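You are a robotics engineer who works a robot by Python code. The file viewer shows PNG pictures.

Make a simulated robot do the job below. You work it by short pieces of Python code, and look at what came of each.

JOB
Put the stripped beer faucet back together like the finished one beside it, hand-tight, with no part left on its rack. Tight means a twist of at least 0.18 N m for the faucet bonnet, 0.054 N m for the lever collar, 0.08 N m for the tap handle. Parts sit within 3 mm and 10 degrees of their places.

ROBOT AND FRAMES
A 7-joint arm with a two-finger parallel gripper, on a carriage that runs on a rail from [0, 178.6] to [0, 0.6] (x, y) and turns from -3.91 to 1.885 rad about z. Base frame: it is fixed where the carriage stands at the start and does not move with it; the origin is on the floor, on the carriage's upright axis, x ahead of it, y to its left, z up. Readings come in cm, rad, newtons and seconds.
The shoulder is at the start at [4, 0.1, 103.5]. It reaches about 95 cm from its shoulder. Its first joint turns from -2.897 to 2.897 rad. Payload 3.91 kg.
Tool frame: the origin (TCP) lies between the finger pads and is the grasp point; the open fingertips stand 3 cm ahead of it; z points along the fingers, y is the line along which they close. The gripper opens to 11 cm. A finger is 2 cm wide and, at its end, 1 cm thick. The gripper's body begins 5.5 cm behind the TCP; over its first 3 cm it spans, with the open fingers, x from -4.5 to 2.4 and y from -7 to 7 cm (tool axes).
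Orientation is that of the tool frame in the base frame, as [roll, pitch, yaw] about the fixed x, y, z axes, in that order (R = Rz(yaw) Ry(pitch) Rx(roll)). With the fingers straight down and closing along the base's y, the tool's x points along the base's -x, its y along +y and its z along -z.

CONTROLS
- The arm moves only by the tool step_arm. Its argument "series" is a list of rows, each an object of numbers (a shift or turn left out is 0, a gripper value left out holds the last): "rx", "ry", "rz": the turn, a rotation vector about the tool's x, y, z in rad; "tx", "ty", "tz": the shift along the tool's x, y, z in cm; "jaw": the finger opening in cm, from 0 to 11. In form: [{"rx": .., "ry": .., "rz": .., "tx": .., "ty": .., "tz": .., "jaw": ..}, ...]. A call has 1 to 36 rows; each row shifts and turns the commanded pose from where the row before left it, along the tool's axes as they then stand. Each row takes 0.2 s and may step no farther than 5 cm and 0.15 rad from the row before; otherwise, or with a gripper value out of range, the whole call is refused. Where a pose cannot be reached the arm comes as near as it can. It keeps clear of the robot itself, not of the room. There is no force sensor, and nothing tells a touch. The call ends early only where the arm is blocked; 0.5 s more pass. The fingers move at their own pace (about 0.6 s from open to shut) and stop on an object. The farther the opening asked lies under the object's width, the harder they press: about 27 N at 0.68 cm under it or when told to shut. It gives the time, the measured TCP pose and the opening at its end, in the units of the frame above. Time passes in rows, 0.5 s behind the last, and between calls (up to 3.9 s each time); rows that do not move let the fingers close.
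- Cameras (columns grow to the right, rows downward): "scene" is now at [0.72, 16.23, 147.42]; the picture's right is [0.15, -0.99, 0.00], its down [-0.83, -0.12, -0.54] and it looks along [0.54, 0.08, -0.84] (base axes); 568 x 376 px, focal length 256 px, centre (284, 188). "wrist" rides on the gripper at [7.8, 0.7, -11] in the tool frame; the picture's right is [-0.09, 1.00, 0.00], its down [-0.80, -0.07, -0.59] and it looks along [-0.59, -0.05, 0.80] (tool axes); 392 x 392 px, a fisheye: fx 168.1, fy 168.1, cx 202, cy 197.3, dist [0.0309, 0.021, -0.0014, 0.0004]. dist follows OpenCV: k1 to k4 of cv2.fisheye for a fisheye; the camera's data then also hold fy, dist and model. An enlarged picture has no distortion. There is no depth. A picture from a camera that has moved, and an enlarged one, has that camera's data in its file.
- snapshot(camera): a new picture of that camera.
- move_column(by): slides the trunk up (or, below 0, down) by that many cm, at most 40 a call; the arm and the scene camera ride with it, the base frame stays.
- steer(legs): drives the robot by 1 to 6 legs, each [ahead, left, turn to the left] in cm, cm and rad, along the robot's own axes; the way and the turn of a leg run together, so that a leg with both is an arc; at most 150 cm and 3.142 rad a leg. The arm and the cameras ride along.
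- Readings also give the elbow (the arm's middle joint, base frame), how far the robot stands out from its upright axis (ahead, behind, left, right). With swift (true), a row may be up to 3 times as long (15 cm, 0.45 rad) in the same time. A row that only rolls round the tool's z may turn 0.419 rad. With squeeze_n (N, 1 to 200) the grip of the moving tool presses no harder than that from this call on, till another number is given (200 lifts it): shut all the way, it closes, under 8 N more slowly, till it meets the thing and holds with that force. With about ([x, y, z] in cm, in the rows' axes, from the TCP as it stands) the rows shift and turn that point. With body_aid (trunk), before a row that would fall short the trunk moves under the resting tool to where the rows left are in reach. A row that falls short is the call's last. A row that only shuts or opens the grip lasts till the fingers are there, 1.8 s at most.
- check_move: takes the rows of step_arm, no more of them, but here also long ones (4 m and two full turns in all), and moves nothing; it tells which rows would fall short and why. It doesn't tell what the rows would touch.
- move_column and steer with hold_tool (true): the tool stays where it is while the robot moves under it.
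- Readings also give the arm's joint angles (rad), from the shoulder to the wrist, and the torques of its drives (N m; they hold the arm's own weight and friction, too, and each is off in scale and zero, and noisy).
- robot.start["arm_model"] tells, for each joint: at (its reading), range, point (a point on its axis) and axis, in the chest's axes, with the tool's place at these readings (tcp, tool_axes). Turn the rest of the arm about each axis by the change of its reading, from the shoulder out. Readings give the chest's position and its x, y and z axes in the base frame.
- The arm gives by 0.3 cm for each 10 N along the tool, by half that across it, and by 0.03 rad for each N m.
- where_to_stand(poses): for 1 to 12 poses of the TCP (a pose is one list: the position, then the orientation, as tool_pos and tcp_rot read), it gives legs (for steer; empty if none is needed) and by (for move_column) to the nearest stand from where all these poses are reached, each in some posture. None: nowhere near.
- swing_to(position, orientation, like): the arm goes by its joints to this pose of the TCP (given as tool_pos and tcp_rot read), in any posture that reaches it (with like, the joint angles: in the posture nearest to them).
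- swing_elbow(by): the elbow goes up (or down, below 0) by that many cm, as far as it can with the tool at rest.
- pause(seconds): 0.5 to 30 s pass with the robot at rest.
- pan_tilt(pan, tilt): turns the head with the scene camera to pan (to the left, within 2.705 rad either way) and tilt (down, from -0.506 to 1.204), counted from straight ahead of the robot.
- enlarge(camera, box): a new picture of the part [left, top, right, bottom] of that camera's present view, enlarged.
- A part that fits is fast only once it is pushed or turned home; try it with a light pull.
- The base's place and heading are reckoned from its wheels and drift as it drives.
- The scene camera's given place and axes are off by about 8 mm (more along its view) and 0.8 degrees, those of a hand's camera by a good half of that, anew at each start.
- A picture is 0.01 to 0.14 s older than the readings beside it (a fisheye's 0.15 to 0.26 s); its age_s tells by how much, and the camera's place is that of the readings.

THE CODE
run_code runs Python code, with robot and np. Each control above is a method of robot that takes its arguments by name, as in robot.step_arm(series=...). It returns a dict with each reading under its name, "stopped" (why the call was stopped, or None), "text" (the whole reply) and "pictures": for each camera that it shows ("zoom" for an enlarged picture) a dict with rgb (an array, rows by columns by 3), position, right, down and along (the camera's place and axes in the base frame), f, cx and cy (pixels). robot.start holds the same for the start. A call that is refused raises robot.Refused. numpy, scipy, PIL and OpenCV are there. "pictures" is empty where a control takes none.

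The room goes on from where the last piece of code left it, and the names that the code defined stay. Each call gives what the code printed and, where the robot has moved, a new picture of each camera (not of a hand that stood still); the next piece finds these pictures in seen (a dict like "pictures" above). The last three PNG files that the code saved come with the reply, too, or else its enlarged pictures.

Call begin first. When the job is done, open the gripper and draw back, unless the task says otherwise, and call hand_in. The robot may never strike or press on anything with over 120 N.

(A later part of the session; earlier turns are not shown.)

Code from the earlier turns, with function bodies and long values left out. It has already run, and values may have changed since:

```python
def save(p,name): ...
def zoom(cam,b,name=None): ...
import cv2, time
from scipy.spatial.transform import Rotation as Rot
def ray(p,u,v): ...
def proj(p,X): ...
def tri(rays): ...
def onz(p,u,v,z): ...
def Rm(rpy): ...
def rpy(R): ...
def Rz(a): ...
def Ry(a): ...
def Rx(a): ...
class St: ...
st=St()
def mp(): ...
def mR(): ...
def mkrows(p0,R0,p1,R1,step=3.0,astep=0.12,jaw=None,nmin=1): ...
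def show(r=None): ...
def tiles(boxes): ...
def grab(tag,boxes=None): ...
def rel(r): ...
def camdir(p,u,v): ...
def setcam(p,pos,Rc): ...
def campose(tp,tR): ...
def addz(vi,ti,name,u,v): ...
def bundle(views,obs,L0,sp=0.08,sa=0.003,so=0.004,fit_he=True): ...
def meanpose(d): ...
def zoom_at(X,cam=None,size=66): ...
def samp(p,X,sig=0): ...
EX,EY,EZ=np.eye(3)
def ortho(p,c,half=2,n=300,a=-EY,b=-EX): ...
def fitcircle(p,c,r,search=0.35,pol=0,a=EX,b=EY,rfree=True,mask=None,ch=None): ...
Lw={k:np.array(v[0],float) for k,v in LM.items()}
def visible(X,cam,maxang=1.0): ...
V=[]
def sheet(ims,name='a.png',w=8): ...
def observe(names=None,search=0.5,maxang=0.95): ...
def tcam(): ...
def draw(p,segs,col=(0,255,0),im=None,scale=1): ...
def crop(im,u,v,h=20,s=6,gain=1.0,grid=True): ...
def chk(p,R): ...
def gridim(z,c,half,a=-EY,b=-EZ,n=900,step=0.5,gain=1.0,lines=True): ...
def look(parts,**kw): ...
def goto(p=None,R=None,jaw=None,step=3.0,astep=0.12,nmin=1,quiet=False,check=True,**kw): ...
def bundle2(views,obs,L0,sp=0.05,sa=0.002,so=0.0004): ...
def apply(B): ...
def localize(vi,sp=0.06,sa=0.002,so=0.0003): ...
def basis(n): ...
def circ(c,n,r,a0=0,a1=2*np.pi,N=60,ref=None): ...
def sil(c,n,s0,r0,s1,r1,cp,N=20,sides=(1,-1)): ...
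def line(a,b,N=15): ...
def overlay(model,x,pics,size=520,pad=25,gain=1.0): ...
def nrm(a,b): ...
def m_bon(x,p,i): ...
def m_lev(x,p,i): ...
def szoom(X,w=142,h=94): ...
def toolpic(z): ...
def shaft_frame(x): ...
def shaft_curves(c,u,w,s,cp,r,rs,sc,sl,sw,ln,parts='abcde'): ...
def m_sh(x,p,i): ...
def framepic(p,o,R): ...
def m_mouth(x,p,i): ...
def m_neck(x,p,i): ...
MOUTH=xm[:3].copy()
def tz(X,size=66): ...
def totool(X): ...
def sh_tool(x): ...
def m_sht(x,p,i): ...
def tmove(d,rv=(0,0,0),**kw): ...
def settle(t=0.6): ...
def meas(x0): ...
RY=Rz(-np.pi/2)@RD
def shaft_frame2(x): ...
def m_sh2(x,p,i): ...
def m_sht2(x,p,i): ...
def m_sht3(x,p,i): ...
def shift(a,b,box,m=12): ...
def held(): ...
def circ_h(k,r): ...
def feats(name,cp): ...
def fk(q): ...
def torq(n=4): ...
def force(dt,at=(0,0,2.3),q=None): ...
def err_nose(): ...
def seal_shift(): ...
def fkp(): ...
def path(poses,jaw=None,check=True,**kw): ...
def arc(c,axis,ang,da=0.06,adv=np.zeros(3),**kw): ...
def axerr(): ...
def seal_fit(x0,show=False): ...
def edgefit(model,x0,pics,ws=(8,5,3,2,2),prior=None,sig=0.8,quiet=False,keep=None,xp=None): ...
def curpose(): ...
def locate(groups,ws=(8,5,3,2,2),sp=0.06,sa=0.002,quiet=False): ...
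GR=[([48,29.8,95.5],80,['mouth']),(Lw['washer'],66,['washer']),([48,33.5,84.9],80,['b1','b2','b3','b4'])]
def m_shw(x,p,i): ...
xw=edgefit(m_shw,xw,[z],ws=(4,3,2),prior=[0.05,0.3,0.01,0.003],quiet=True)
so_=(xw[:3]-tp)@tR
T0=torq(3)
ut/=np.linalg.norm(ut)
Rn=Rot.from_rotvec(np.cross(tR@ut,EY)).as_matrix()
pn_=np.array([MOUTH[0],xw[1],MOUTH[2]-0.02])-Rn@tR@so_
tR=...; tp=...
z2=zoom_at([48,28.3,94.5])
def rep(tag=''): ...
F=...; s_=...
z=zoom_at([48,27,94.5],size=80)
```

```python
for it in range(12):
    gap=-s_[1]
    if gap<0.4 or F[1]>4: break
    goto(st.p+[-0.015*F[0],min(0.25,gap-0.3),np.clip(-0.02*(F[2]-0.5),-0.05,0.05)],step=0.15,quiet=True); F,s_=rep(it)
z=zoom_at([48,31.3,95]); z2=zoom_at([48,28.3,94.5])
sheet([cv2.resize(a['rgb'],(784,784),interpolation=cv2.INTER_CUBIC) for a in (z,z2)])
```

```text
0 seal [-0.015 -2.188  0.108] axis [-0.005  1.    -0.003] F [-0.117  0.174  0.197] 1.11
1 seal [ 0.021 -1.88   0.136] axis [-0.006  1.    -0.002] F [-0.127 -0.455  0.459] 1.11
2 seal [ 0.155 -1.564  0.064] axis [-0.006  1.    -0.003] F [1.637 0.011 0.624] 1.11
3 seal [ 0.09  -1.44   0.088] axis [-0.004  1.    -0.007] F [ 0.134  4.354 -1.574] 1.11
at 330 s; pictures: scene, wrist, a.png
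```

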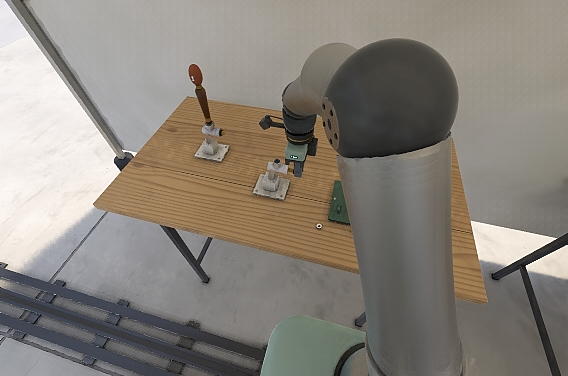

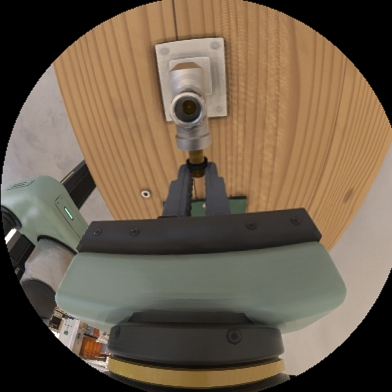

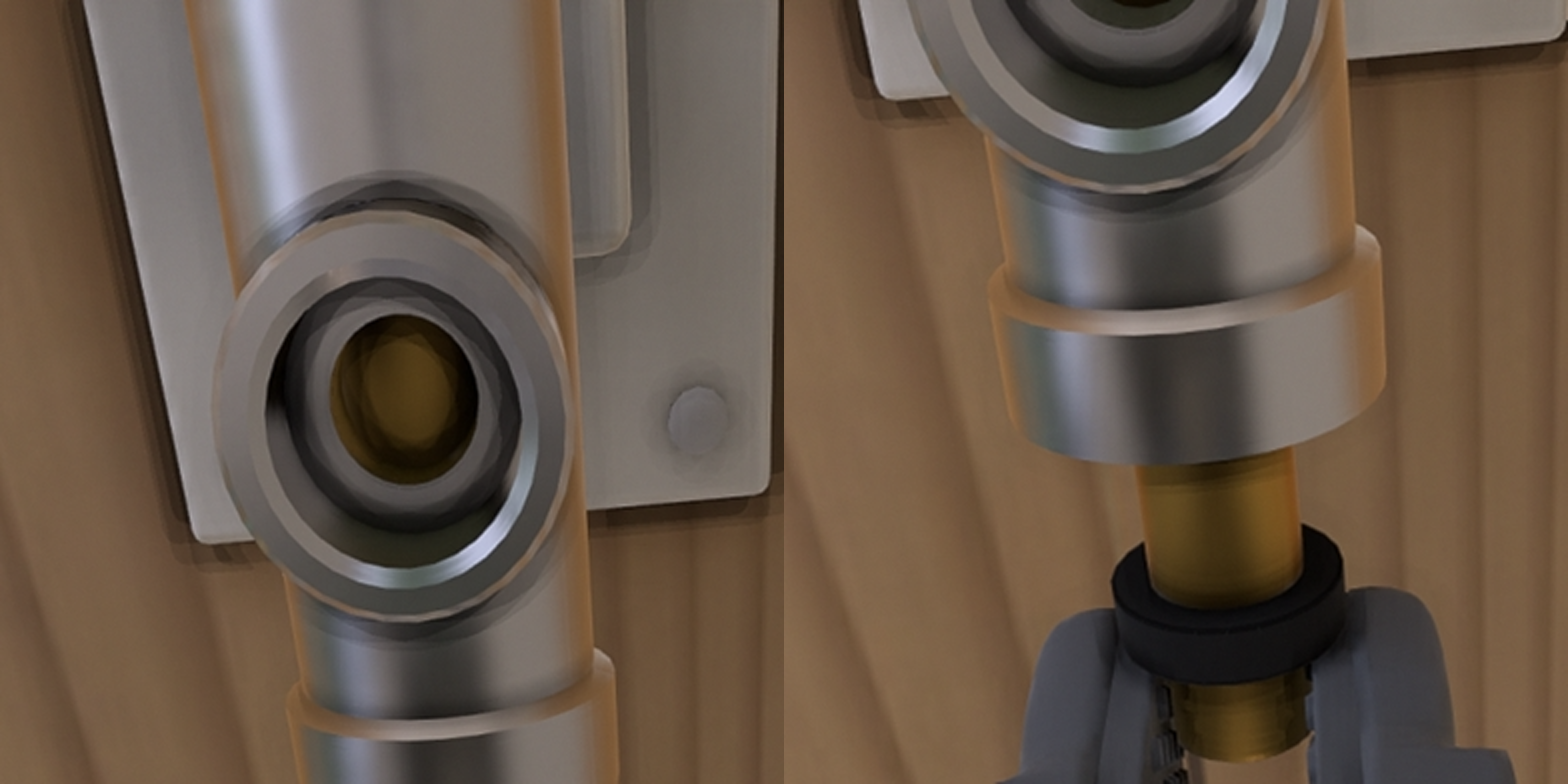

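```python
goto(st.p+[-0.04,-0.4,0.06],step=0.15,quiet=True); F,s_=rep('back')
for it in range(12):
    gap=-s_[1]
    if gap<0.4 or F[1]>4: break
    goto(st.p+[-0.015*F[0],min(0.2,gap-0.3),np.clip(-0.02*(F[2]-0.9),-0.05,0.05)],step=0.15,quiet=True); F,s_=rep(it)
z=zoom_at([48,31.3,95]); z2=zoom_at([48,28.3,94.5])
sheet([cv2.resize(a['rgb'],(784,784),interpolation=cv2.INTER_CUBIC) for a in (z,z2)])
```

```text
back seal [-0.035 -1.722  0.181] axis [-0.004  1.    -0.003] F [-0.003 -0.059  0.641] 1.11
0 seal [ 0.094 -1.55   0.259] axis [-0.004  1.    -0.003] F [ 0.205 -0.387  1.606] 1.11
1 seal [ 0.026 -1.171  0.185] axis [-0.005  1.    -0.003] F [-0.134 -0.313  1.001] 1.11
2 seal [ 0.014 -1.042  0.168] axis [-0.005  1.    -0.003] F [-0.092  0.033  0.634] 1.11
3 seal [-0.06  -0.882  0.24 ] axis [-0.007  1.    -0.005] F [ 0.059 -0.02   2.23 ] 1.11
4 seal [ 0.006 -0.652  0.191] axis [-0.005  1.    -0.002] F [ 0.06  -0.025 -0.868] 1.11
5 seal [ 0.074 -0.395  0.156] axis [-0.005  1.    -0.004] F [0.588 0.132 0.867] 1.11
at 342 s; pictures: scene, wrist, a.png
```

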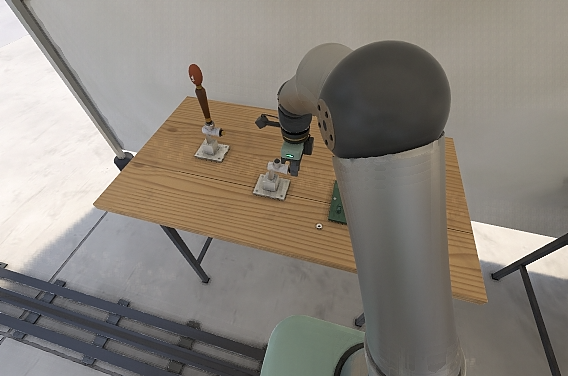

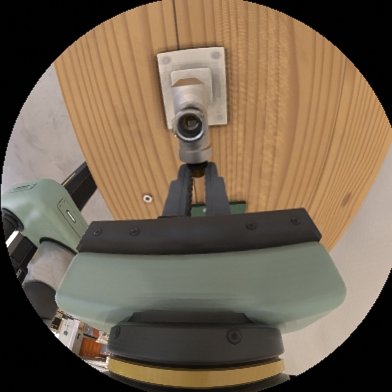

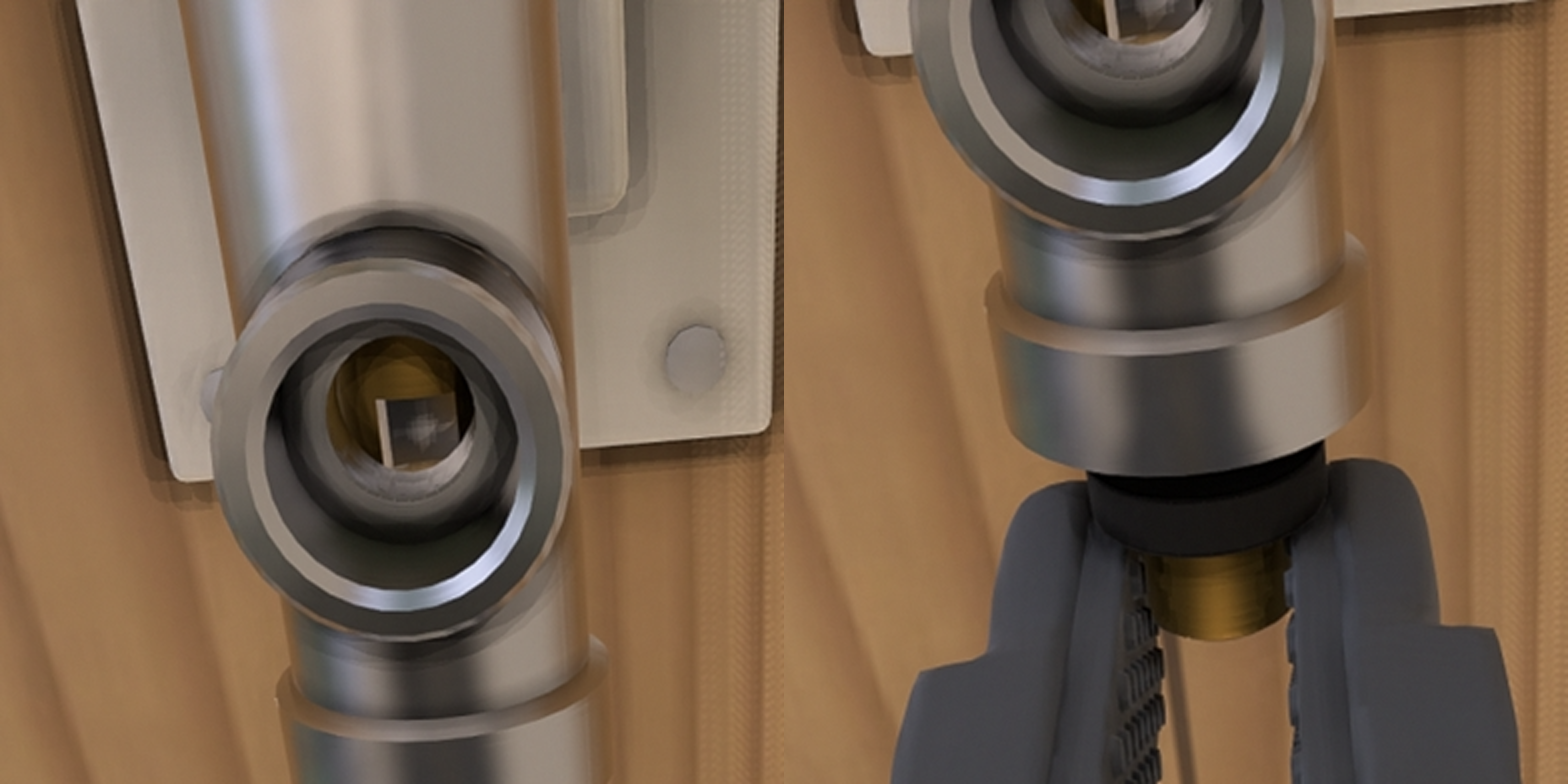

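```python
for it in range(8):
    if F[1]>6: break
    goto(st.p+[-0.015*F[0],0.15,np.clip(-0.02*(F[2]-0.6),-0.05,0.05)],step=0.15,quiet=True); F,s_=rep(it)
tp,tR=locate(GR); z=zoom_at([48,31.3,95],campose(tp,tR)); z2=zoom_at([48,28.3,94.5],campose(tp,tR))
sheet([gridim(z,[48,31.55,94.64],1.2,b=-EX,n=780,step=0.1,gain=1.5),gridim(z2,[48,28,94.07],2.5,b=-EX,n=780,step=0.1,gain=1.2)])
print(campose(tp,tR)[0])
```

```text
0 seal [-0.017 -0.314  0.197] axis [-0.004  1.    -0.004] F [-0.251 -0.118  0.93 ] 1.11
1 seal [-0.051 -0.264  0.191] axis [-0.005  1.    -0.003] F [-0.146 -0.161  0.853] 1.11
2 seal [ 0.033 -0.048  0.201] axis [-0.005  1.    -0.004] F [2.191 0.438 1.103] 1.11
3 seal [0.013 0.078 0.22 ] axis [-0.003  1.    -0.007] F [-0.07   2.981  0.215] 1.11
4 seal [0.052 0.125 0.248] axis [-0.001  1.    -0.01 ] F [-0.388  5.625  0.981] 1.11
5 seal [0.036 0.127 0.179] axis [-0.001  1.    -0.013] F [1.561 8.113 0.479] 1.11
true [48.023 26.865 96.368] true-cmd [ 0.174 -0.425  0.084] [-9.407 -0.469 -5.383] corr [-0.021 -0.065  0.07 ] [ 4.292 -0.333  0.922] inl 0.81
[ 48.919  34.789 107.192]
at 352 s; pictures: scene, wrist, a.png
```

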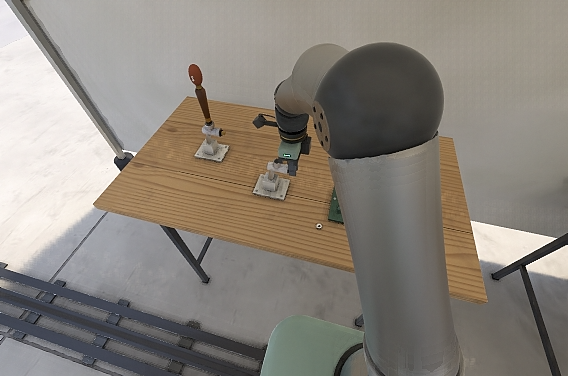

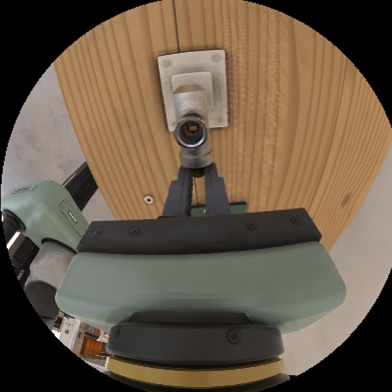

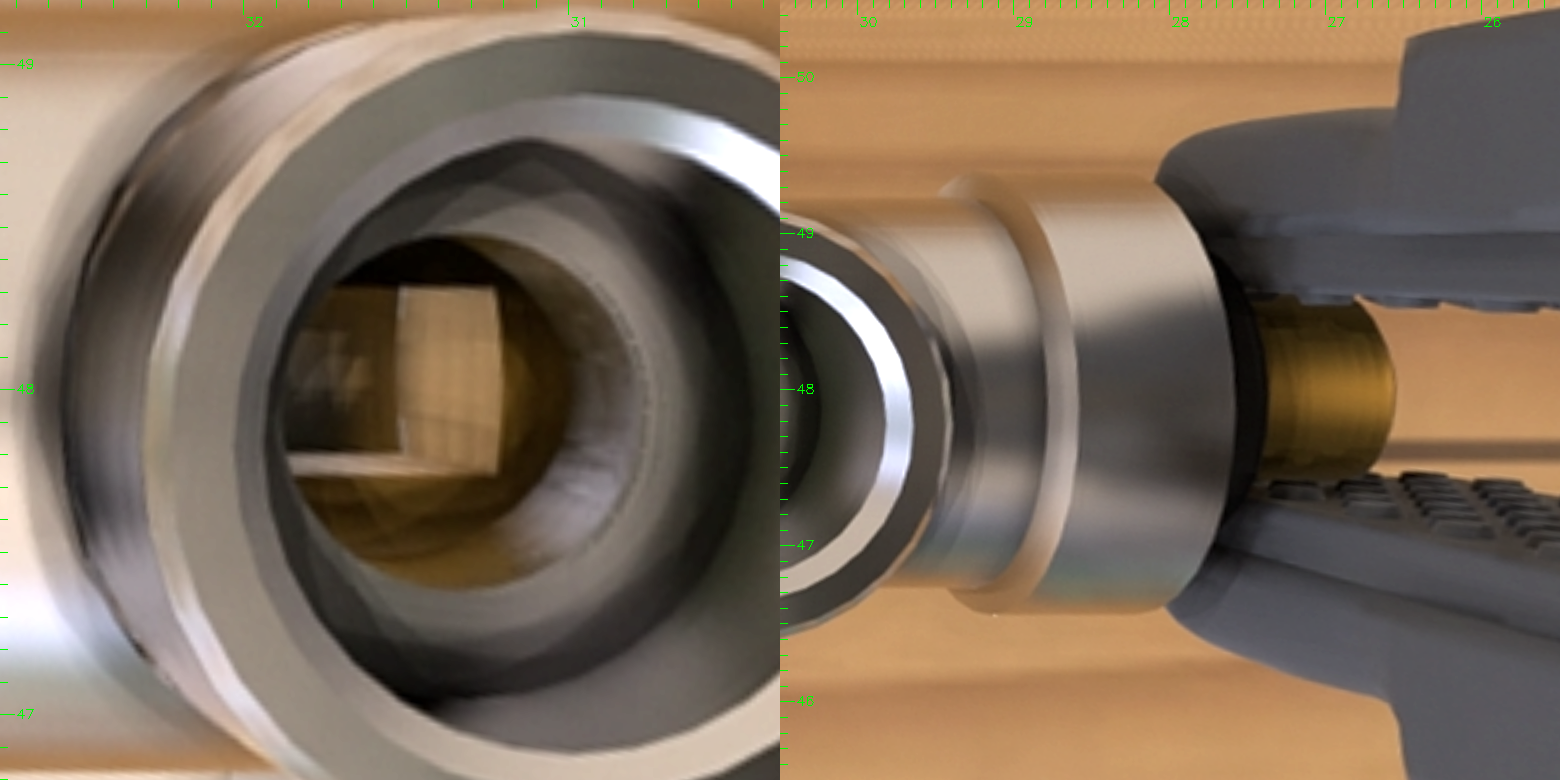

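```python
goto(st.p+[-0.02,-0.3,0],step=0.15,quiet=True); F,s_=rep('ease')
C2=st.p+st.R@np.array([0,0,2.15]); arc(C2,EY,0.025); F,s_=rep('roll')
for it in range(3):
    goto(st.p+[-0.015*F[0],-0.12,0],quiet=True); F,s_=rep('pull')
    if F[1]<-2.5: break
```

```text
ease seal [0.004 0.169 0.203] axis [-0.002  1.    -0.007] F [ 0.204  4.078 -0.846] 1.11
roll seal [0.02  0.103 0.22 ] axis [-0.001  1.    -0.007] F [-1.325  3.525  1.067] 1.11
pull seal [0.012 0.123 0.213] axis [-0.001  1.    -0.005] F [-0.093  2.454  1.02 ] 1.11
pull seal [-0.082 -0.004  0.258] axis [-0.002  1.    -0.004] F [-0.915 -0.712  1.152] 1.11
pull seal [-0.107 -0.115  0.263] axis [-0.004  1.    -0.006] F [-0.151 -0.25   1.712] 1.11
at 360 s; pictures: scene, wrist
```

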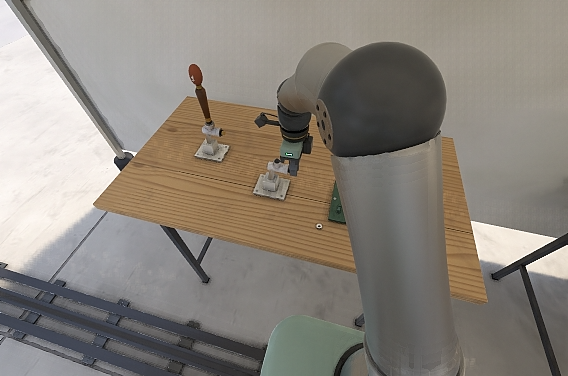

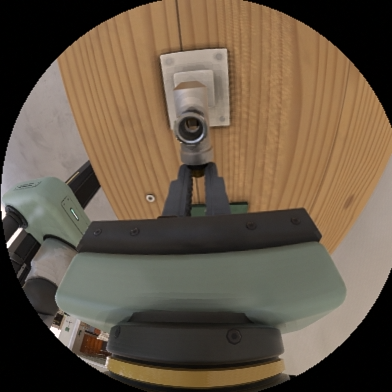

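```python
for it in range(6):
    goto(st.p+[-0.015*F[0]+(0.03 if it==0 else 0),0.1,np.clip(-0.02*(F[2]-0.5),-0.05,0.05)],quiet=True); F,s_=rep('push')
    if F[1]>2: break
goto(jaw=3,nmin=4,quiet=True)
goto(st.p+[0,-0.5,0],quiet=True); goto(st.p+[0,0,4],step=1,quiet=True)
goto([47.15,24.1,99.5],RY,jaw=6); settle()
tp,tR=locate(GR); z=zoom_at([48,31.3,95],campose(tp,tR)); z2=zoom_at([48,28.3,94.5],campose(tp,tR))
sheet([gridim(z,[48,31.55,94.64],1.2,b=-EX,n=780,step=0.1,gain=1.5),gridim(z2,[48,28,94.07],2.5,b=-EX,n=780,step=0.1,gain=1.2)])
print(campose(tp,tR)[0]); NV=[z]
```

```text
push seal [-0.132  0.067  0.265] axis [-0.004  1.    -0.006] F [-0.687 -0.252  1.732] 1.11
push seal [-0.098  0.096  0.256] axis [-0.003  1.    -0.006] F [-1.106  0.585 -0.01 ] 1.11
push seal [-0.101  0.105  0.25 ] axis [-0.004  1.    -0.008] F [ 0.985  2.825 -1.34 ] 1.11
t 367.9 pos [47.37, 23.99, 99.47] err [ 0.22 -0.11 -0.03] aerr [-0.003 -0.005 -0.003] gap 6.03 q [-0.749, 0.396, -0.304, 1.794, 0.134, 0.969, 1.967] stop None
true [47.33  24.041 99.505] true-cmd [ 0.18  -0.059  0.005] [-1.956 -3.551 -1.898] corr [0.008 0.017 0.058] [3.302 0.725 1.045] inl 0.67
[ 48.167  31.55  110.625]
at 369 s; pictures: scene, wrist, a.png
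```

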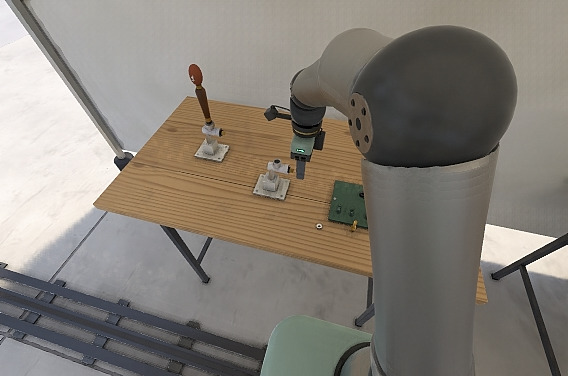

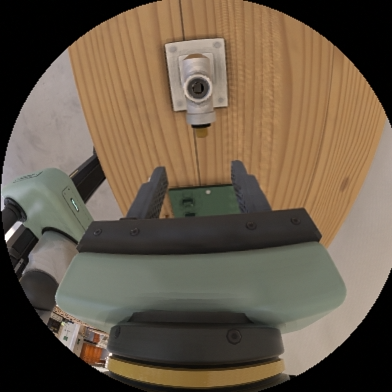

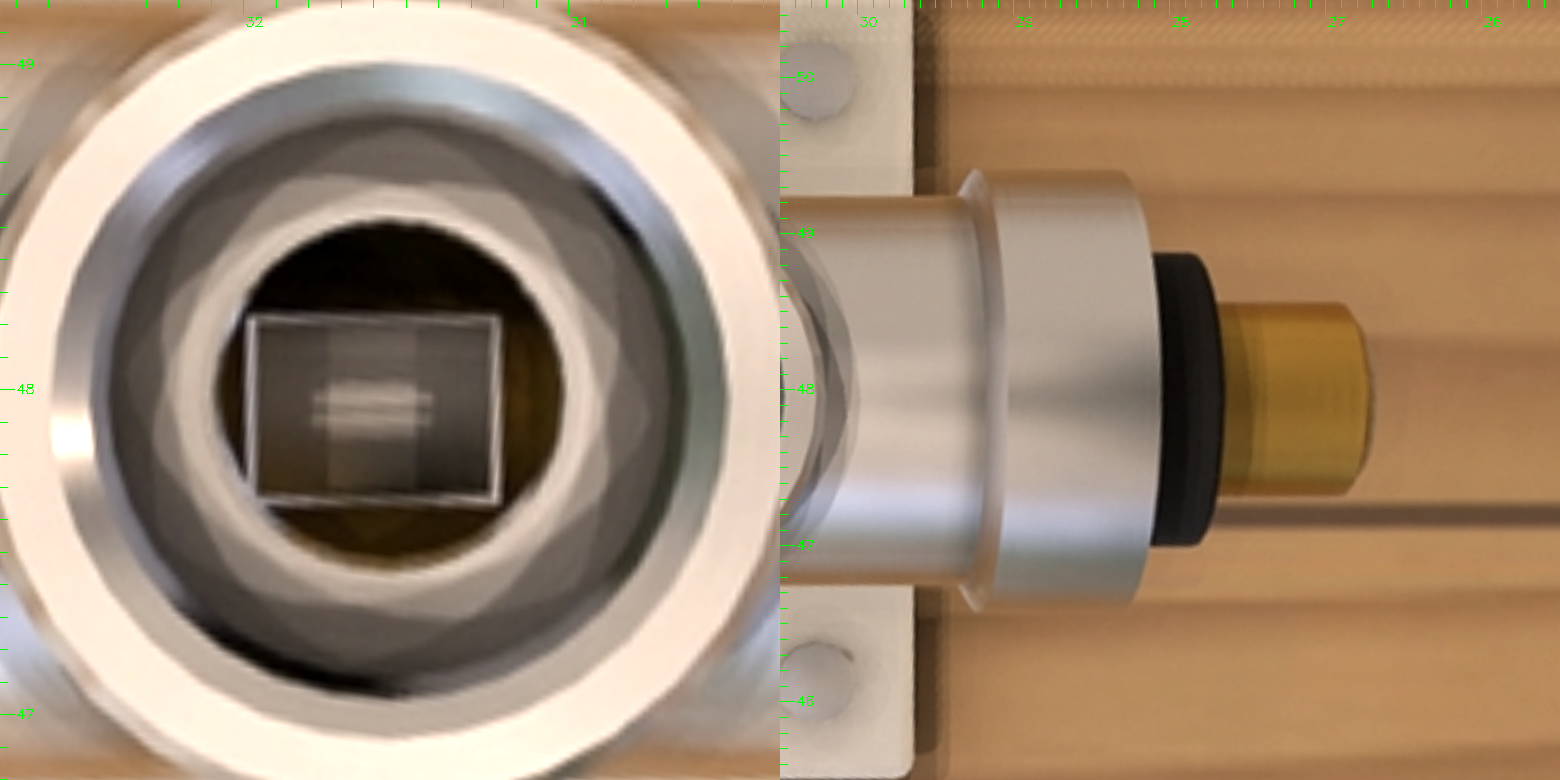

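```python
SLOT=np.array([47.945,31.60,94.64])
LV=np.array([38.61,7.575,83.97])
def tang_edges(c,n,ax,a,b,cp,s0=0.45,s1=1.3,N=12):
    ay=np.cross(n,ax); out=[]
    v=cp-c; sx=np.sign(v@ax); sy=np.sign(v@ay)
    for i,j in ((sx,sy),(sx,-sy),(-sx,sy)):
        out.append(line(c+i*a*ax+j*b*ay+s0*n,c+i*a*ax+j*b*ay+s1*n,N))
    return out
def m_tang(x,p,i):
    return tang_edges(np.array([x[0],x[1],83.97]),EZ,np.array([np.cos(x[2]),np.sin(x[2]),0]),x[3],x[4],p['position'],0.45,1.4 if i==0 else 1.0)
pt=[V[19]['parts']['lever'],V[18]['parts']['lever']]
xt=edgefit(m_tang,[38.61,7.575,-0.62,0.33,0.22],pt,ws=(4,3,2,2),prior=[0.03,0.03,0.2,0.04,0.04]); print(np.degrees(xt[2]))
sheet(overlay(m_tang,xt,pt,pad=35,gain=1.5),'b.png')
RL=Rz(-np.pi/2-xt[2]).T@RY; print(rpy(RL))
goto([44,18,103],RY,jaw=2.6)
goto([LV[0],LV[1],98],RL)
goto([LV[0],LV[1],94],RL,step=1.5); settle()
def m_levt(x,p,i,top=True):
    n=-nrm(x[3],x[4]); c=x[:3]; cp=p['position']     # c: top of the lever, n: up along it
    out=[circ(c,n,0.296,N=30)]+sil(c,n,-2.6,0.385,-0.4,0.385,cp)
    bc=c-3.415*n; v=cp-bc; D=np.linalg.norm(v); R_=0.695
    out.append(circ(bc+v/D*R_**2/D,v,R_*np.sqrt(1-R_**2/D**2),1.2,2*np.pi-1.2,40,ref=c+5*n))
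    return out
o=totool(LV+[0,0,5.7]); print(o); z=tz(o+[0,0,2])
x=edgefit(m_levt,[*o,0,0],[z],ws=(8,5,3,2,2),prior=[0.15,0.15,0.05,0.005,0.005])
sheet(overlay(m_levt,x,[z],pad=60))
```

```text
x [38.611  7.586 -0.52   0.308  0.223] 
 sd [0.006 0.01  0.04  0.009 0.013] med 0.125 inl 0.83
-29.818628534735854
[-3.142  0.     2.621]
t 369.6 pos [43.76, 17.9, 103.23] err [-0.24 -0.1   0.23] aerr [-0.003 -0.005 -0.003] gap 2.64 q [-0.724, 0.209, -0.34, 1.943, 0.077, 0.998, 1.923] stop None
t 371.8 pos [38.46, 7.53, 97.9] err [-0.15  -0.045 -0.1  ] aerr [-0.002 -0.009 -0.   ] gap 2.64 q [-0.506, 0.086, -0.304, 2.269, 0.033, 0.782, 0.702] stop None
t 372.7 pos [38.5, 7.59, 93.86] err [-0.11   0.015 -0.14 ] aerr [-0.002 -0.008 -0.003] gap 2.64 q [-0.49, 0.171, -0.293, 2.311, 0.075, 0.661, 0.665] stop None
[-0.071  0.037  4.264]
x [-0.034  0.04   4.249  0.006 -0.001] 
 sd [0.023 0.006 0.046 0.004 0.003] med 0.51 inl 0.72
at 373 s; pictures: scene, wrist, b.png, a.png
```

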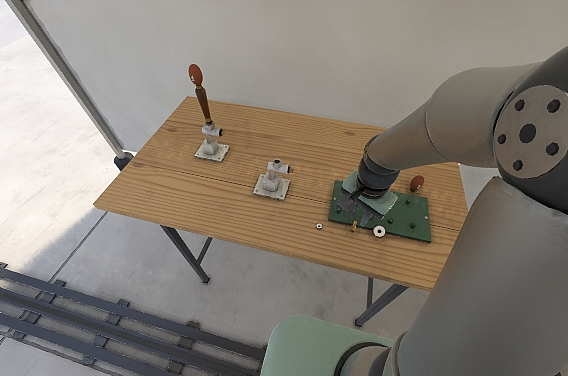

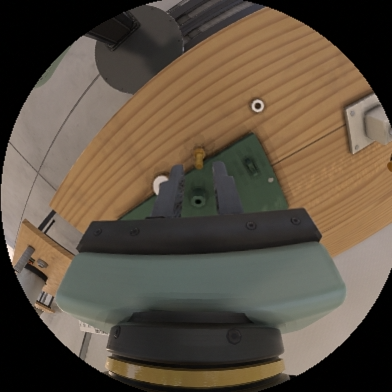

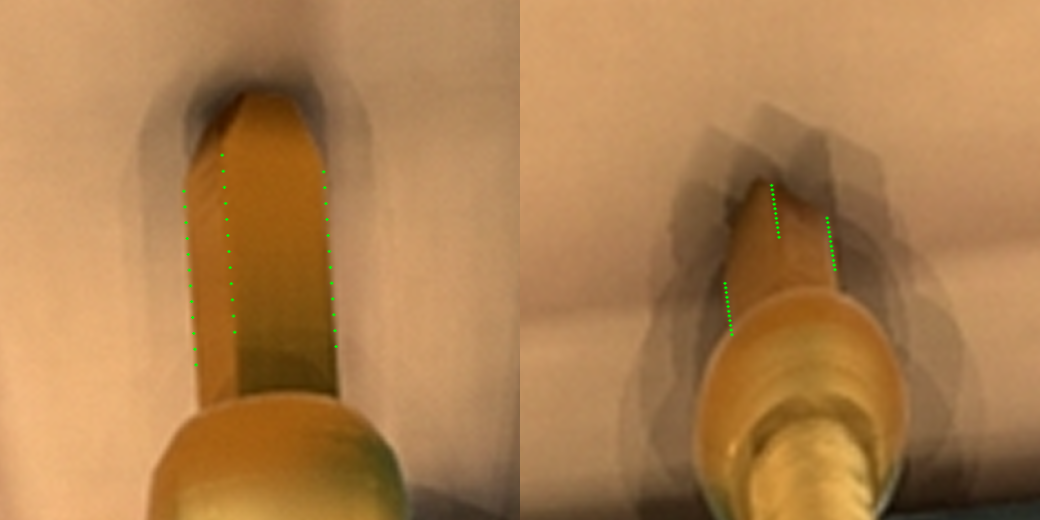

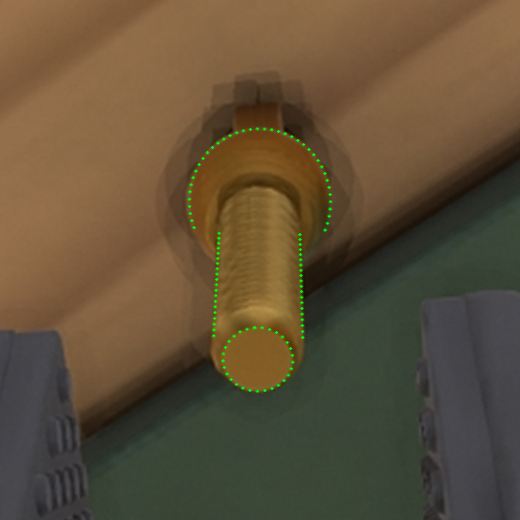

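```python
def servo(model,x,tgt,zc,tol=(0.06,0.04,0.08),prior=None,n=6,gain=0.7,size=66,ws=(8,5,3,2,2),zprior=0.05):
    """move the tool till the model's origin is at tgt in the tool frame"""
    tgt=np.array(tgt,float)
    for it in range(n):
        e=x[:3]-tgt
        if it and (abs(e)<tol).all(): break
        g=1.0 if np.linalg.norm(e)>0.5 else gain
        p0,R0=curpose(); tmove(e*g,step=0.6,quiet=True); settle(); p1,R1=curpose()
        x=x.copy(); x[:3]=R1.T@(p0+R0@x[:3]-p1)
        z=tz(np.array(zc)+tgt,size); x=edgefit(model,x,[z],ws=ws,prior=prior,quiet=True); print(x,'inl %.2f'%edgefit.inl)
    return x,z
pr=[0.1,0.1,0.04,0.004,0.004]
x,z=servo(m_levt,x,[0,0,2.0],[0,0,2],prior=pr,n=1)
x,z=servo(m_levt,x,[0,0,0.7],[0,0,2],prior=pr)
ims=overlay(m_levt,x,[z],pad=60)
goto(jaw=1.3,nmin=4,quiet=True); settle(); z=tz([0,0,2.7]); x=edgefit(m_levt,x,[z],ws=(4,3,2,2),prior=pr); ims+=overlay(m_levt,x,[z],pad=60)
sheet(ims)
```

```text
[ 0.127 -0.181  2.076  0.009 -0.001] inl 0.87
[-0.056  0.123  0.763  0.01  -0.001] inl 0.89
[-0.051 -0.02   0.673  0.01  -0.001] inl 0.87
x [-0.044 -0.021  0.666  0.01  -0.002] 
 sd [0.02  0.005 0.032 0.003 0.002] med 0.194 inl 0.85
at 380 s; pictures: scene, wrist, a.png
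```

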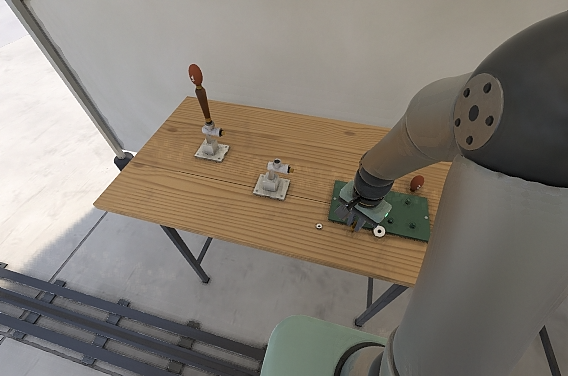

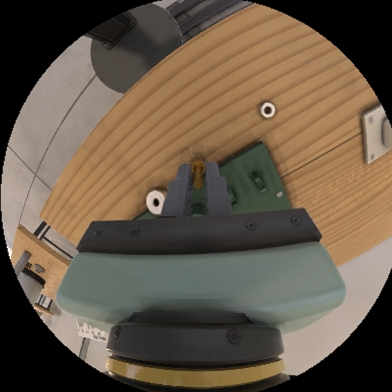

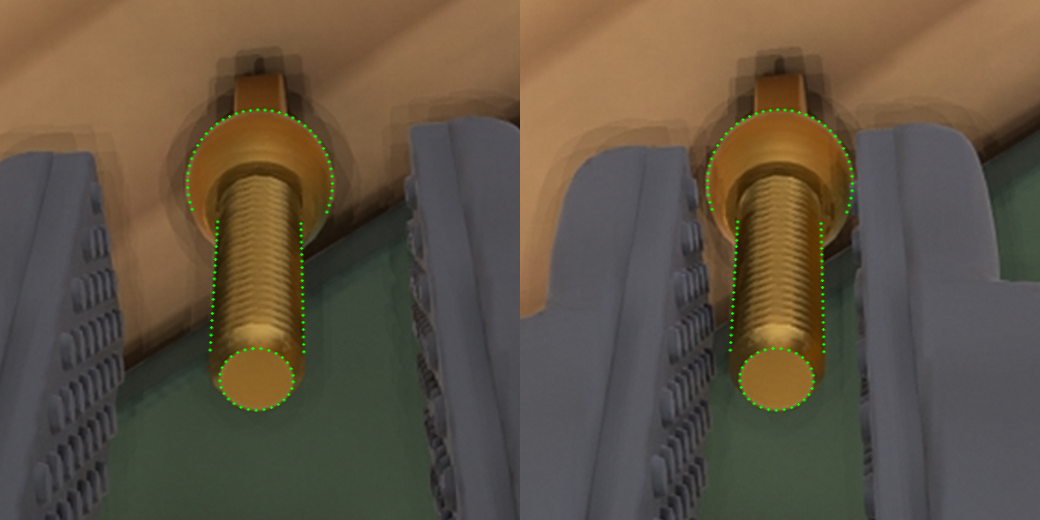

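```python
goto(jaw=0,quiet=True); settle(1); print(st.last['finger_gap'])
def m_levh(x,p,i):
    n=-nrm(x[3],x[4]); c=x[:3]; cp=p['position']
    out=[circ(c,n,0.296,N=30)]
    bc=c-3.415*n; v=cp-bc; D=np.linalg.norm(v); R_=0.695
    out.append(circ(bc+v/D*R_**2/D,v,R_*np.sqrt(1-R_**2/D**2),2.1,2*np.pi-2.1,30,ref=c+5*n))
    return out
z=tz([0,0,2.7]); x=edgefit(m_levh,x,[z],ws=(4,3,2,2),prior=[0.1,0.1,0.02,0.02,0.01]); ims=overlay(m_levh,x,[z],pad=60)
goto(st.p+[0,0,1],step=0.5); settle(1)
z=tz([0,0,2.7]); x=edgefit(m_levh,x,[z],ws=(4,3,2,2),prior=[0.1,0.1,0.02,0.02,0.01]); ims+=overlay(m_levh,x,[z],pad=60)
XL=x.copy(); ZL=z
sheet(ims)
```

```text
0.61
x [-0.043  0.001  0.666  0.01  -0.   ] 
 sd [0.014 0.007 0.02  0.003 0.003] med 0.167 inl 0.85
t 382.0 pos [38.43, 7.5, 91.35] err [-0.106 -0.054  0.019] aerr [-0.002 -0.008 -0.003] gap 0.61 q [-0.471, 0.229, -0.279, 2.334, 0.108, 0.583, 0.634] stop None
x [-0.042 -0.001  0.666  0.009 -0.   ] 
 sd [0.014 0.007 0.02  0.003 0.006] med 0.292 inl 0.63
at 383 s; pictures: scene, wrist, a.png
```

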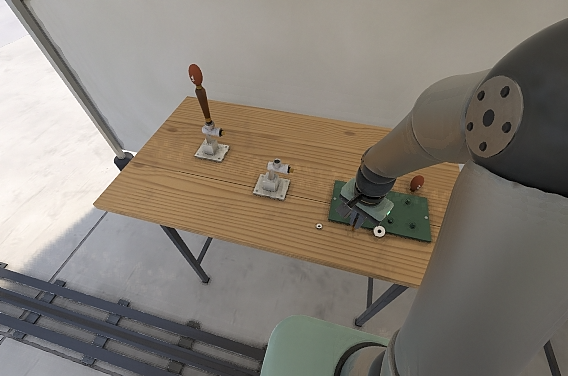

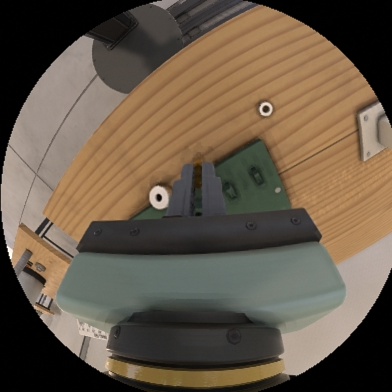

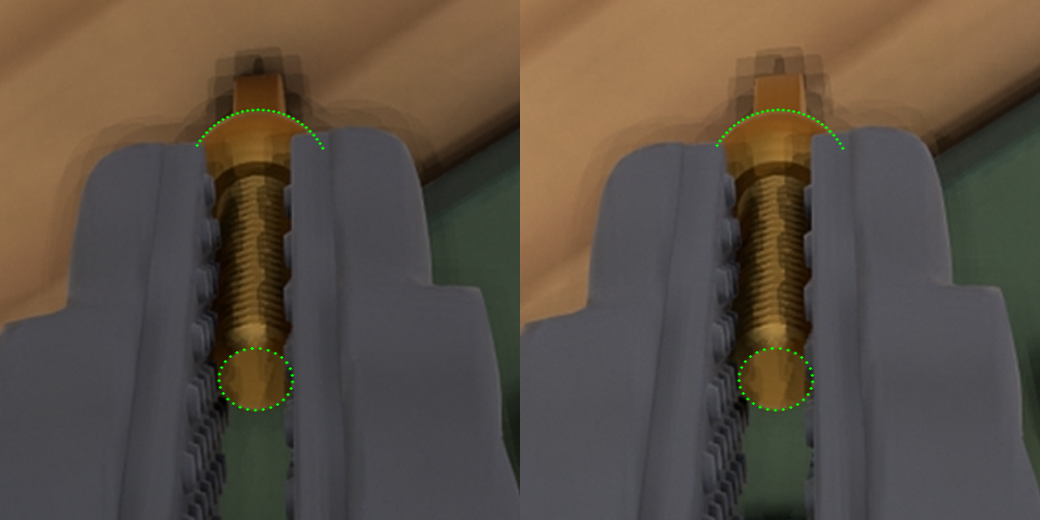

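```python
def carry(p,R=None,gmin=0.4,step=0.8,seg=4.0,astep=0.08):
    p=np.array(p,float); R=st.R.copy() if R is None else R; p0,R0=st.p.copy(),st.R.copy(); rv=Rot.from_matrix(R0.T@R).as_rotvec()
    n=int(max(1,np.ceil(np.linalg.norm(p-p0)/seg),np.ceil(np.linalg.norm(rv)/0.6)))
    for i in range(1,n+1):
        goto(p0+(p-p0)*i/n,R0@Rot.from_rotvec(rv*i/n).as_matrix(),step=step,astep=astep,quiet=True)
        if st.last['finger_gap']<gmin: raise RuntimeError('lost it at %s'%st.p)
    show()
FOOT=XL[:3]+5.7*nrm(XL[3],XL[4])
carry([40,20,94]); carry([42,23,104.5],RY)
Rl=RY@Rot.from_rotvec([0,-XL[3],0]).as_matrix(); print(Rl@nrm(XL[3],XL[4]))
carry(np.array([SLOT[0],SLOT[1],97.2])-Rl@FOOT,Rl); settle()
z=tz([0,0,2.7]); x=edgefit(m_levh,XL,[z],ws=(4,3,2,2),prior=[0.1,0.1,0.02,0.02,0.01])
z2=tz([0,0,6])
sheet(overlay(m_levh,x,[z],pad=60)+[gridim(z2,[0.3,0,5.95],0.8,a=EY,b=-EX,n=520,step=0.1,gain=1.4),cv2.resize(z2['rgb'],(520,520))])
save(szoom([48,31,98],w=95,h=63),'b.png')
```

```text
t 388.6 pos [39.93, 20.11, 94.02] err [-0.07  0.11  0.02] aerr [-0.002 -0.008 -0.003] gap 0.61 q [-0.689, 0.29, -0.202, 2.129, 0.079, 0.724, 0.96] stop None
t 392.6 pos [42.14, 23.03, 104.48] err [ 0.14  0.03 -0.02] aerr [-0.008 -0.002  0.001] gap 0.61 q [-0.859, 0.222, -0.36, 1.892, 0.082, 1.045, 2.035] stop None
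[-0. -0. -1.]
t 396.7 pos [48.08, 31.74, 103.4] err [ 0.132  0.092 -0.165] aerr [ 0.002 -0.004 -0.007] gap 0.61 q [-0.885, 0.48, -0.36, 1.557, 0.173, 1.141, 2.068] stop None
x [-0.04  -0.     0.666  0.009  0.002] 
 sd [0.014 0.006 0.02  0.003 0.004] med 0.175 inl 0.82
at 397 s; pictures: scene, wrist, a.png, b.png
```

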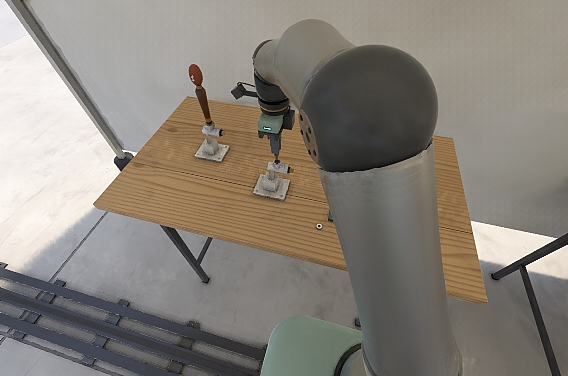

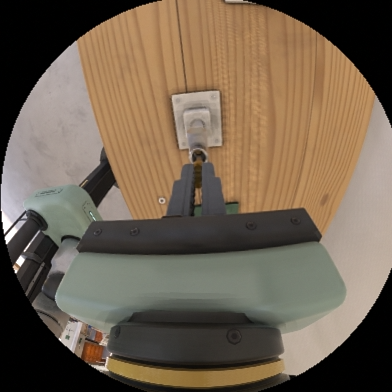

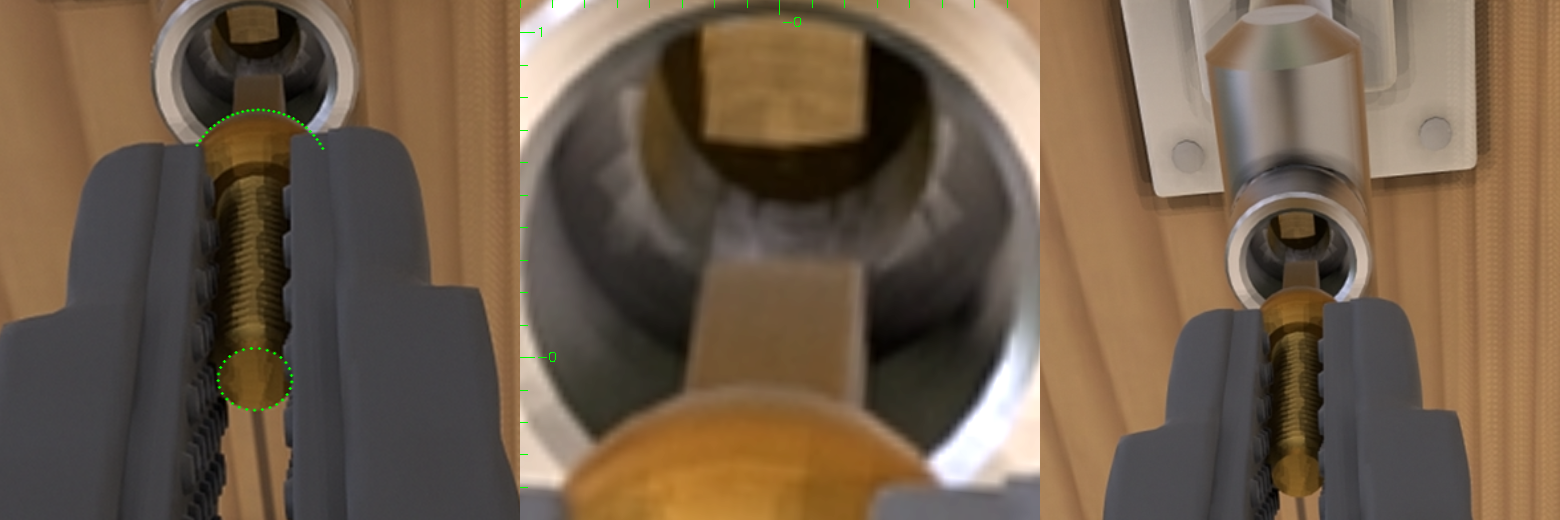

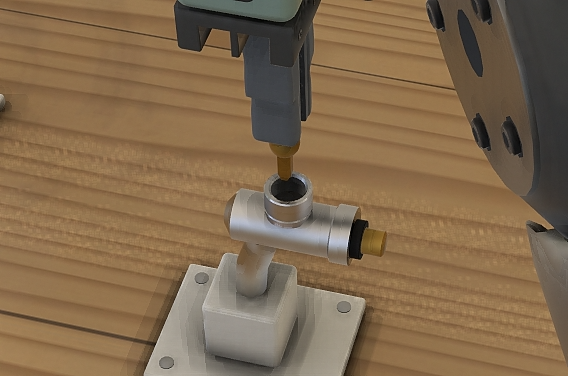

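```python
def m_neck2(x,p,i):
    c=x[:3]; cp=p['position']
    return [circ(c,EZ,x[3]),circ(c,EZ,x[4]),circ(c-[0,0,x[6]],EZ,x[5],np.pi-1.0,np.pi+1.0,24,ref=cp)]
pn=[V[i]['parts']['neck'] for i in (20,21,22,23)]+[NV[0]]
xn2=edgefit(m_neck2,[47.99,31.55,96.52,0.92,1.08,0.8,0.11],pn,ws=(3,2,2,1.5),prior=[0.05,0.05,0.05,0.03,0.03,0.03,0.03])
sheet(overlay(m_neck2,xn2,pn,size=380),w=5)
```

```text
x [47.989 31.55  96.555  0.916  1.089  0.811  0.105] 
 sd [0.002 0.002 0.004 0.002 0.002 0.004 0.008] med 0.383 inl 0.75
at 397 s; pictures: a.png
```

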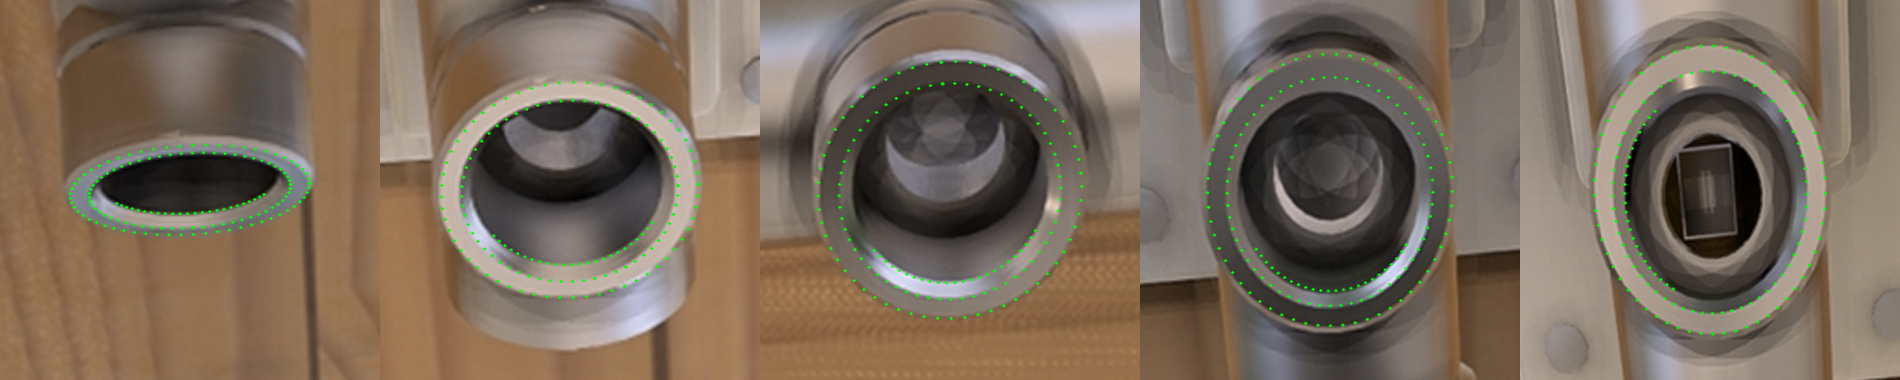

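```python
NECK=xn2[:3].copy()
def f_neck(cp,a=1.7): return [circ(NECK,EZ,0.916,-a,a,36,ref=cp),circ(NECK,EZ,1.089,-a,a,36,ref=cp)]
GN=[(NECK,66,[f_neck]),([48,33.5,84.9],72,['b1','b2','b3','b4']),(Lw['washer'],66,['washer'])]
def footerr(quiet=False):
    settle(0.5); tp,tR=locate(GN,quiet=True); f=tp+tR@FOOT; 
    if not quiet: print('foot',f-[SLOT[0],SLOT[1],0],'axis',tR@nrm(XL[3],XL[4]),'yaw %.3f'%(rpy(tR)[2]-np.pi/2),'inl %.2f'%st.inl)
    return f,tR
f,tR=footerr(); ims=st.ov[:2]
Rc=Rl@tR.T
goto(st.p+[SLOT[0]-f[0],SLOT[1]-f[1],96.2-f[2]]-(Rc@tR@FOOT-tR@FOOT),Rc@st.R,step=0.4,quiet=True); f,tR=footerr()
goto(st.p+[0.7*(SLOT[0]-f[0]),0.7*(SLOT[1]-f[1]),95.5-f[2]],step=0.3,quiet=True); f,tR=footerr()
T0=torq(3)
goto(st.p+[0.7*(SLOT[0]-f[0]),0.7*(SLOT[1]-f[1]),95.0-f[2]],step=0.3,quiet=True); f,tR=footerr(); print(force(torq(2)-T0,at=FOOT))
sheet(ims+st.ov[:2])
```

```text
foot [ 0.139  0.084 97.056] axis [ 0.004 -0.004 -1.   ] yaw -0.006 inl 0.94
foot [-0.01   0.02  96.214] axis [ 0.001  0.004 -1.   ] yaw 0.003 inl 0.91
foot [ 0.055  0.018 95.505] axis [ 0.001  0.005 -1.   ] yaw 0.003 inl 0.88
foot [-0.028  0.096 94.992] axis [ 0.002  0.004 -1.   ] yaw 0.003 inl 0.77
[-0.002 -0.022  0.131]
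at 404 s; pictures: scene, wrist, a.png
```

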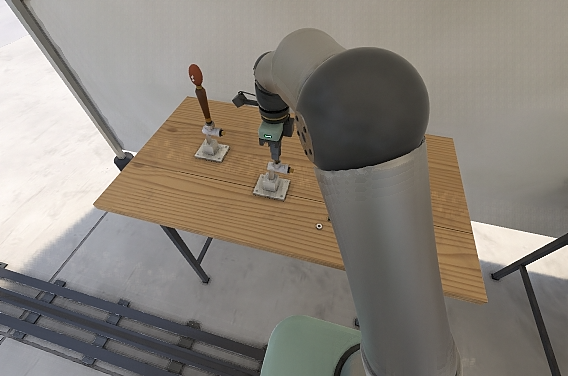

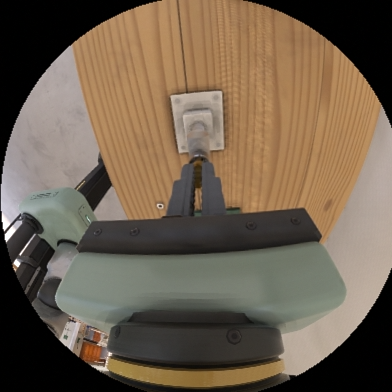

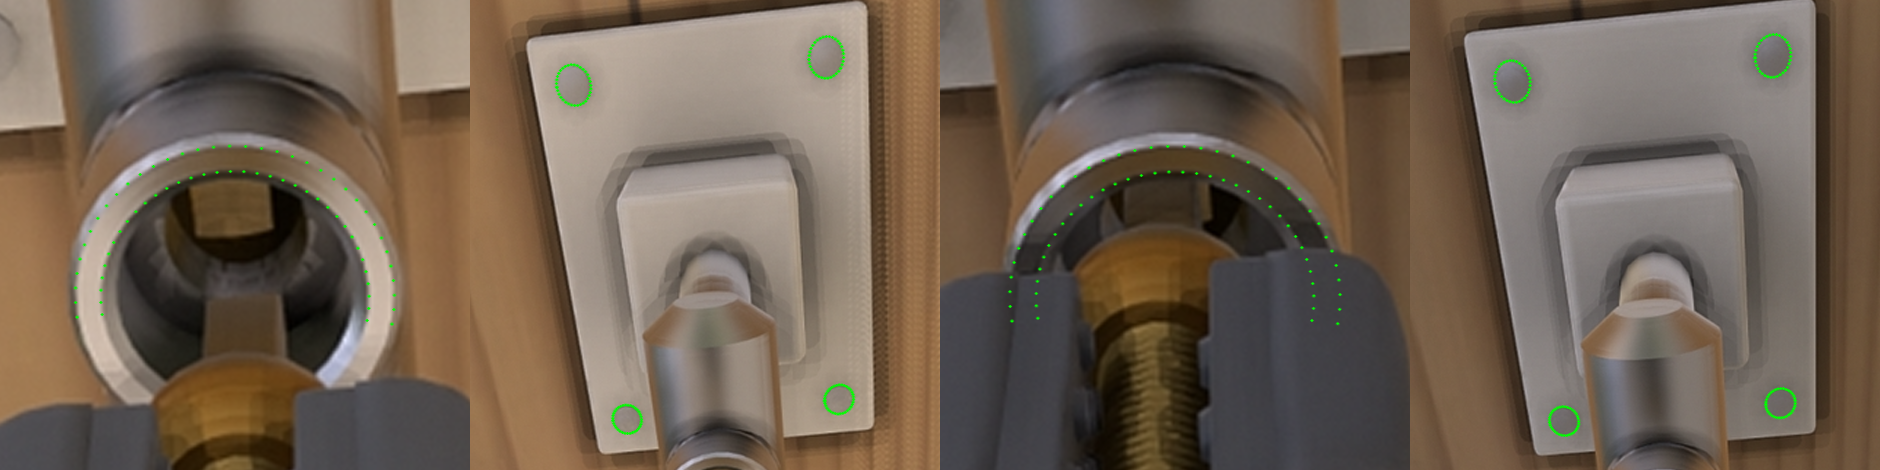

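```python
GN[0]=(NECK,66,[lambda cp:f_neck(cp,1.0)])
aim=np.array([47.97,31.57]); F=np.zeros(3)
for it in range(12):
    lat=0.5*(aim-f[:2])-0.012*F[:2]
    goto(st.p+[lat[0],lat[1],-0.25 if f[2]>93.9 else -0.12],step=0.15,quiet=True); f,tR=footerr(); F=force(torq(2)-T0,at=FOOT-[0,0,1.5]); print('    F',F)
    if F[2]<-2.5 or np.linalg.norm(F)>8 or f[2]<93.27: break
z=tz([0,0,2.7]); x=edgefit(m_levh,XL,[z],ws=(4,3,2,2),prior=[0.1,0.1,0.02,0.02,0.01])
sheet(st.ov[:2]+overlay(m_levh,x,[z],pad=60,size=470)); save(szoom([48,31,97],w=95,h=63),'b.png')
```

```text
foot [ 0.002 -0.005 94.753] axis [ 0.002  0.004 -1.   ] yaw 0.002 inl 0.84
    F [0.018 0.022 0.094]
foot [-0.059 -0.12  94.439] axis [ 0.002  0.004 -1.   ] yaw 0.002 inl 0.87
    F [ 0.    -0.053 -0.056]
foot [ 0.038 -0.092 94.326] axis [ 0.002  0.004 -1.   ] yaw 0.002 inl 0.88
    F [ 0.053  0.002 -0.097]
foot [ 0.036 -0.083 94.118] axis [ 0.002  0.004 -1.   ] yaw 0.003 inl 0.88
    F [ 0.028 -0.188  0.241]
foot [ 0.022  0.016 93.844] axis [ 0.003  0.004 -1.   ] yaw 0.002 inl 0.80
    F [-0.007 -0.044  0.04 ]
foot [ 0.024  0.007 93.619] axis [ 0.002  0.004 -1.   ] yaw 0.002 inl 0.72
    F [ 0.066 -0.058  0.063]
foot [ 0.04  -0.022 93.591] axis [ 0.002  0.004 -1.   ] yaw 0.003 inl 0.72
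    F [-0.076 -2.107 -1.581]
foot [ 0.049 -0.017 93.603] axis [ 0.002  0.005 -1.   ] yaw 0.002 inl 0.77
    F [-1.962 -1.825 -5.05 ]
x [-0.038  0.001  0.666  0.011  0.002] 
 sd [0.014 0.007 0.02  0.004 0.006] med 0.345 inl 0.58
at 421 s; pictures: scene, wrist, a.png, b.png
```

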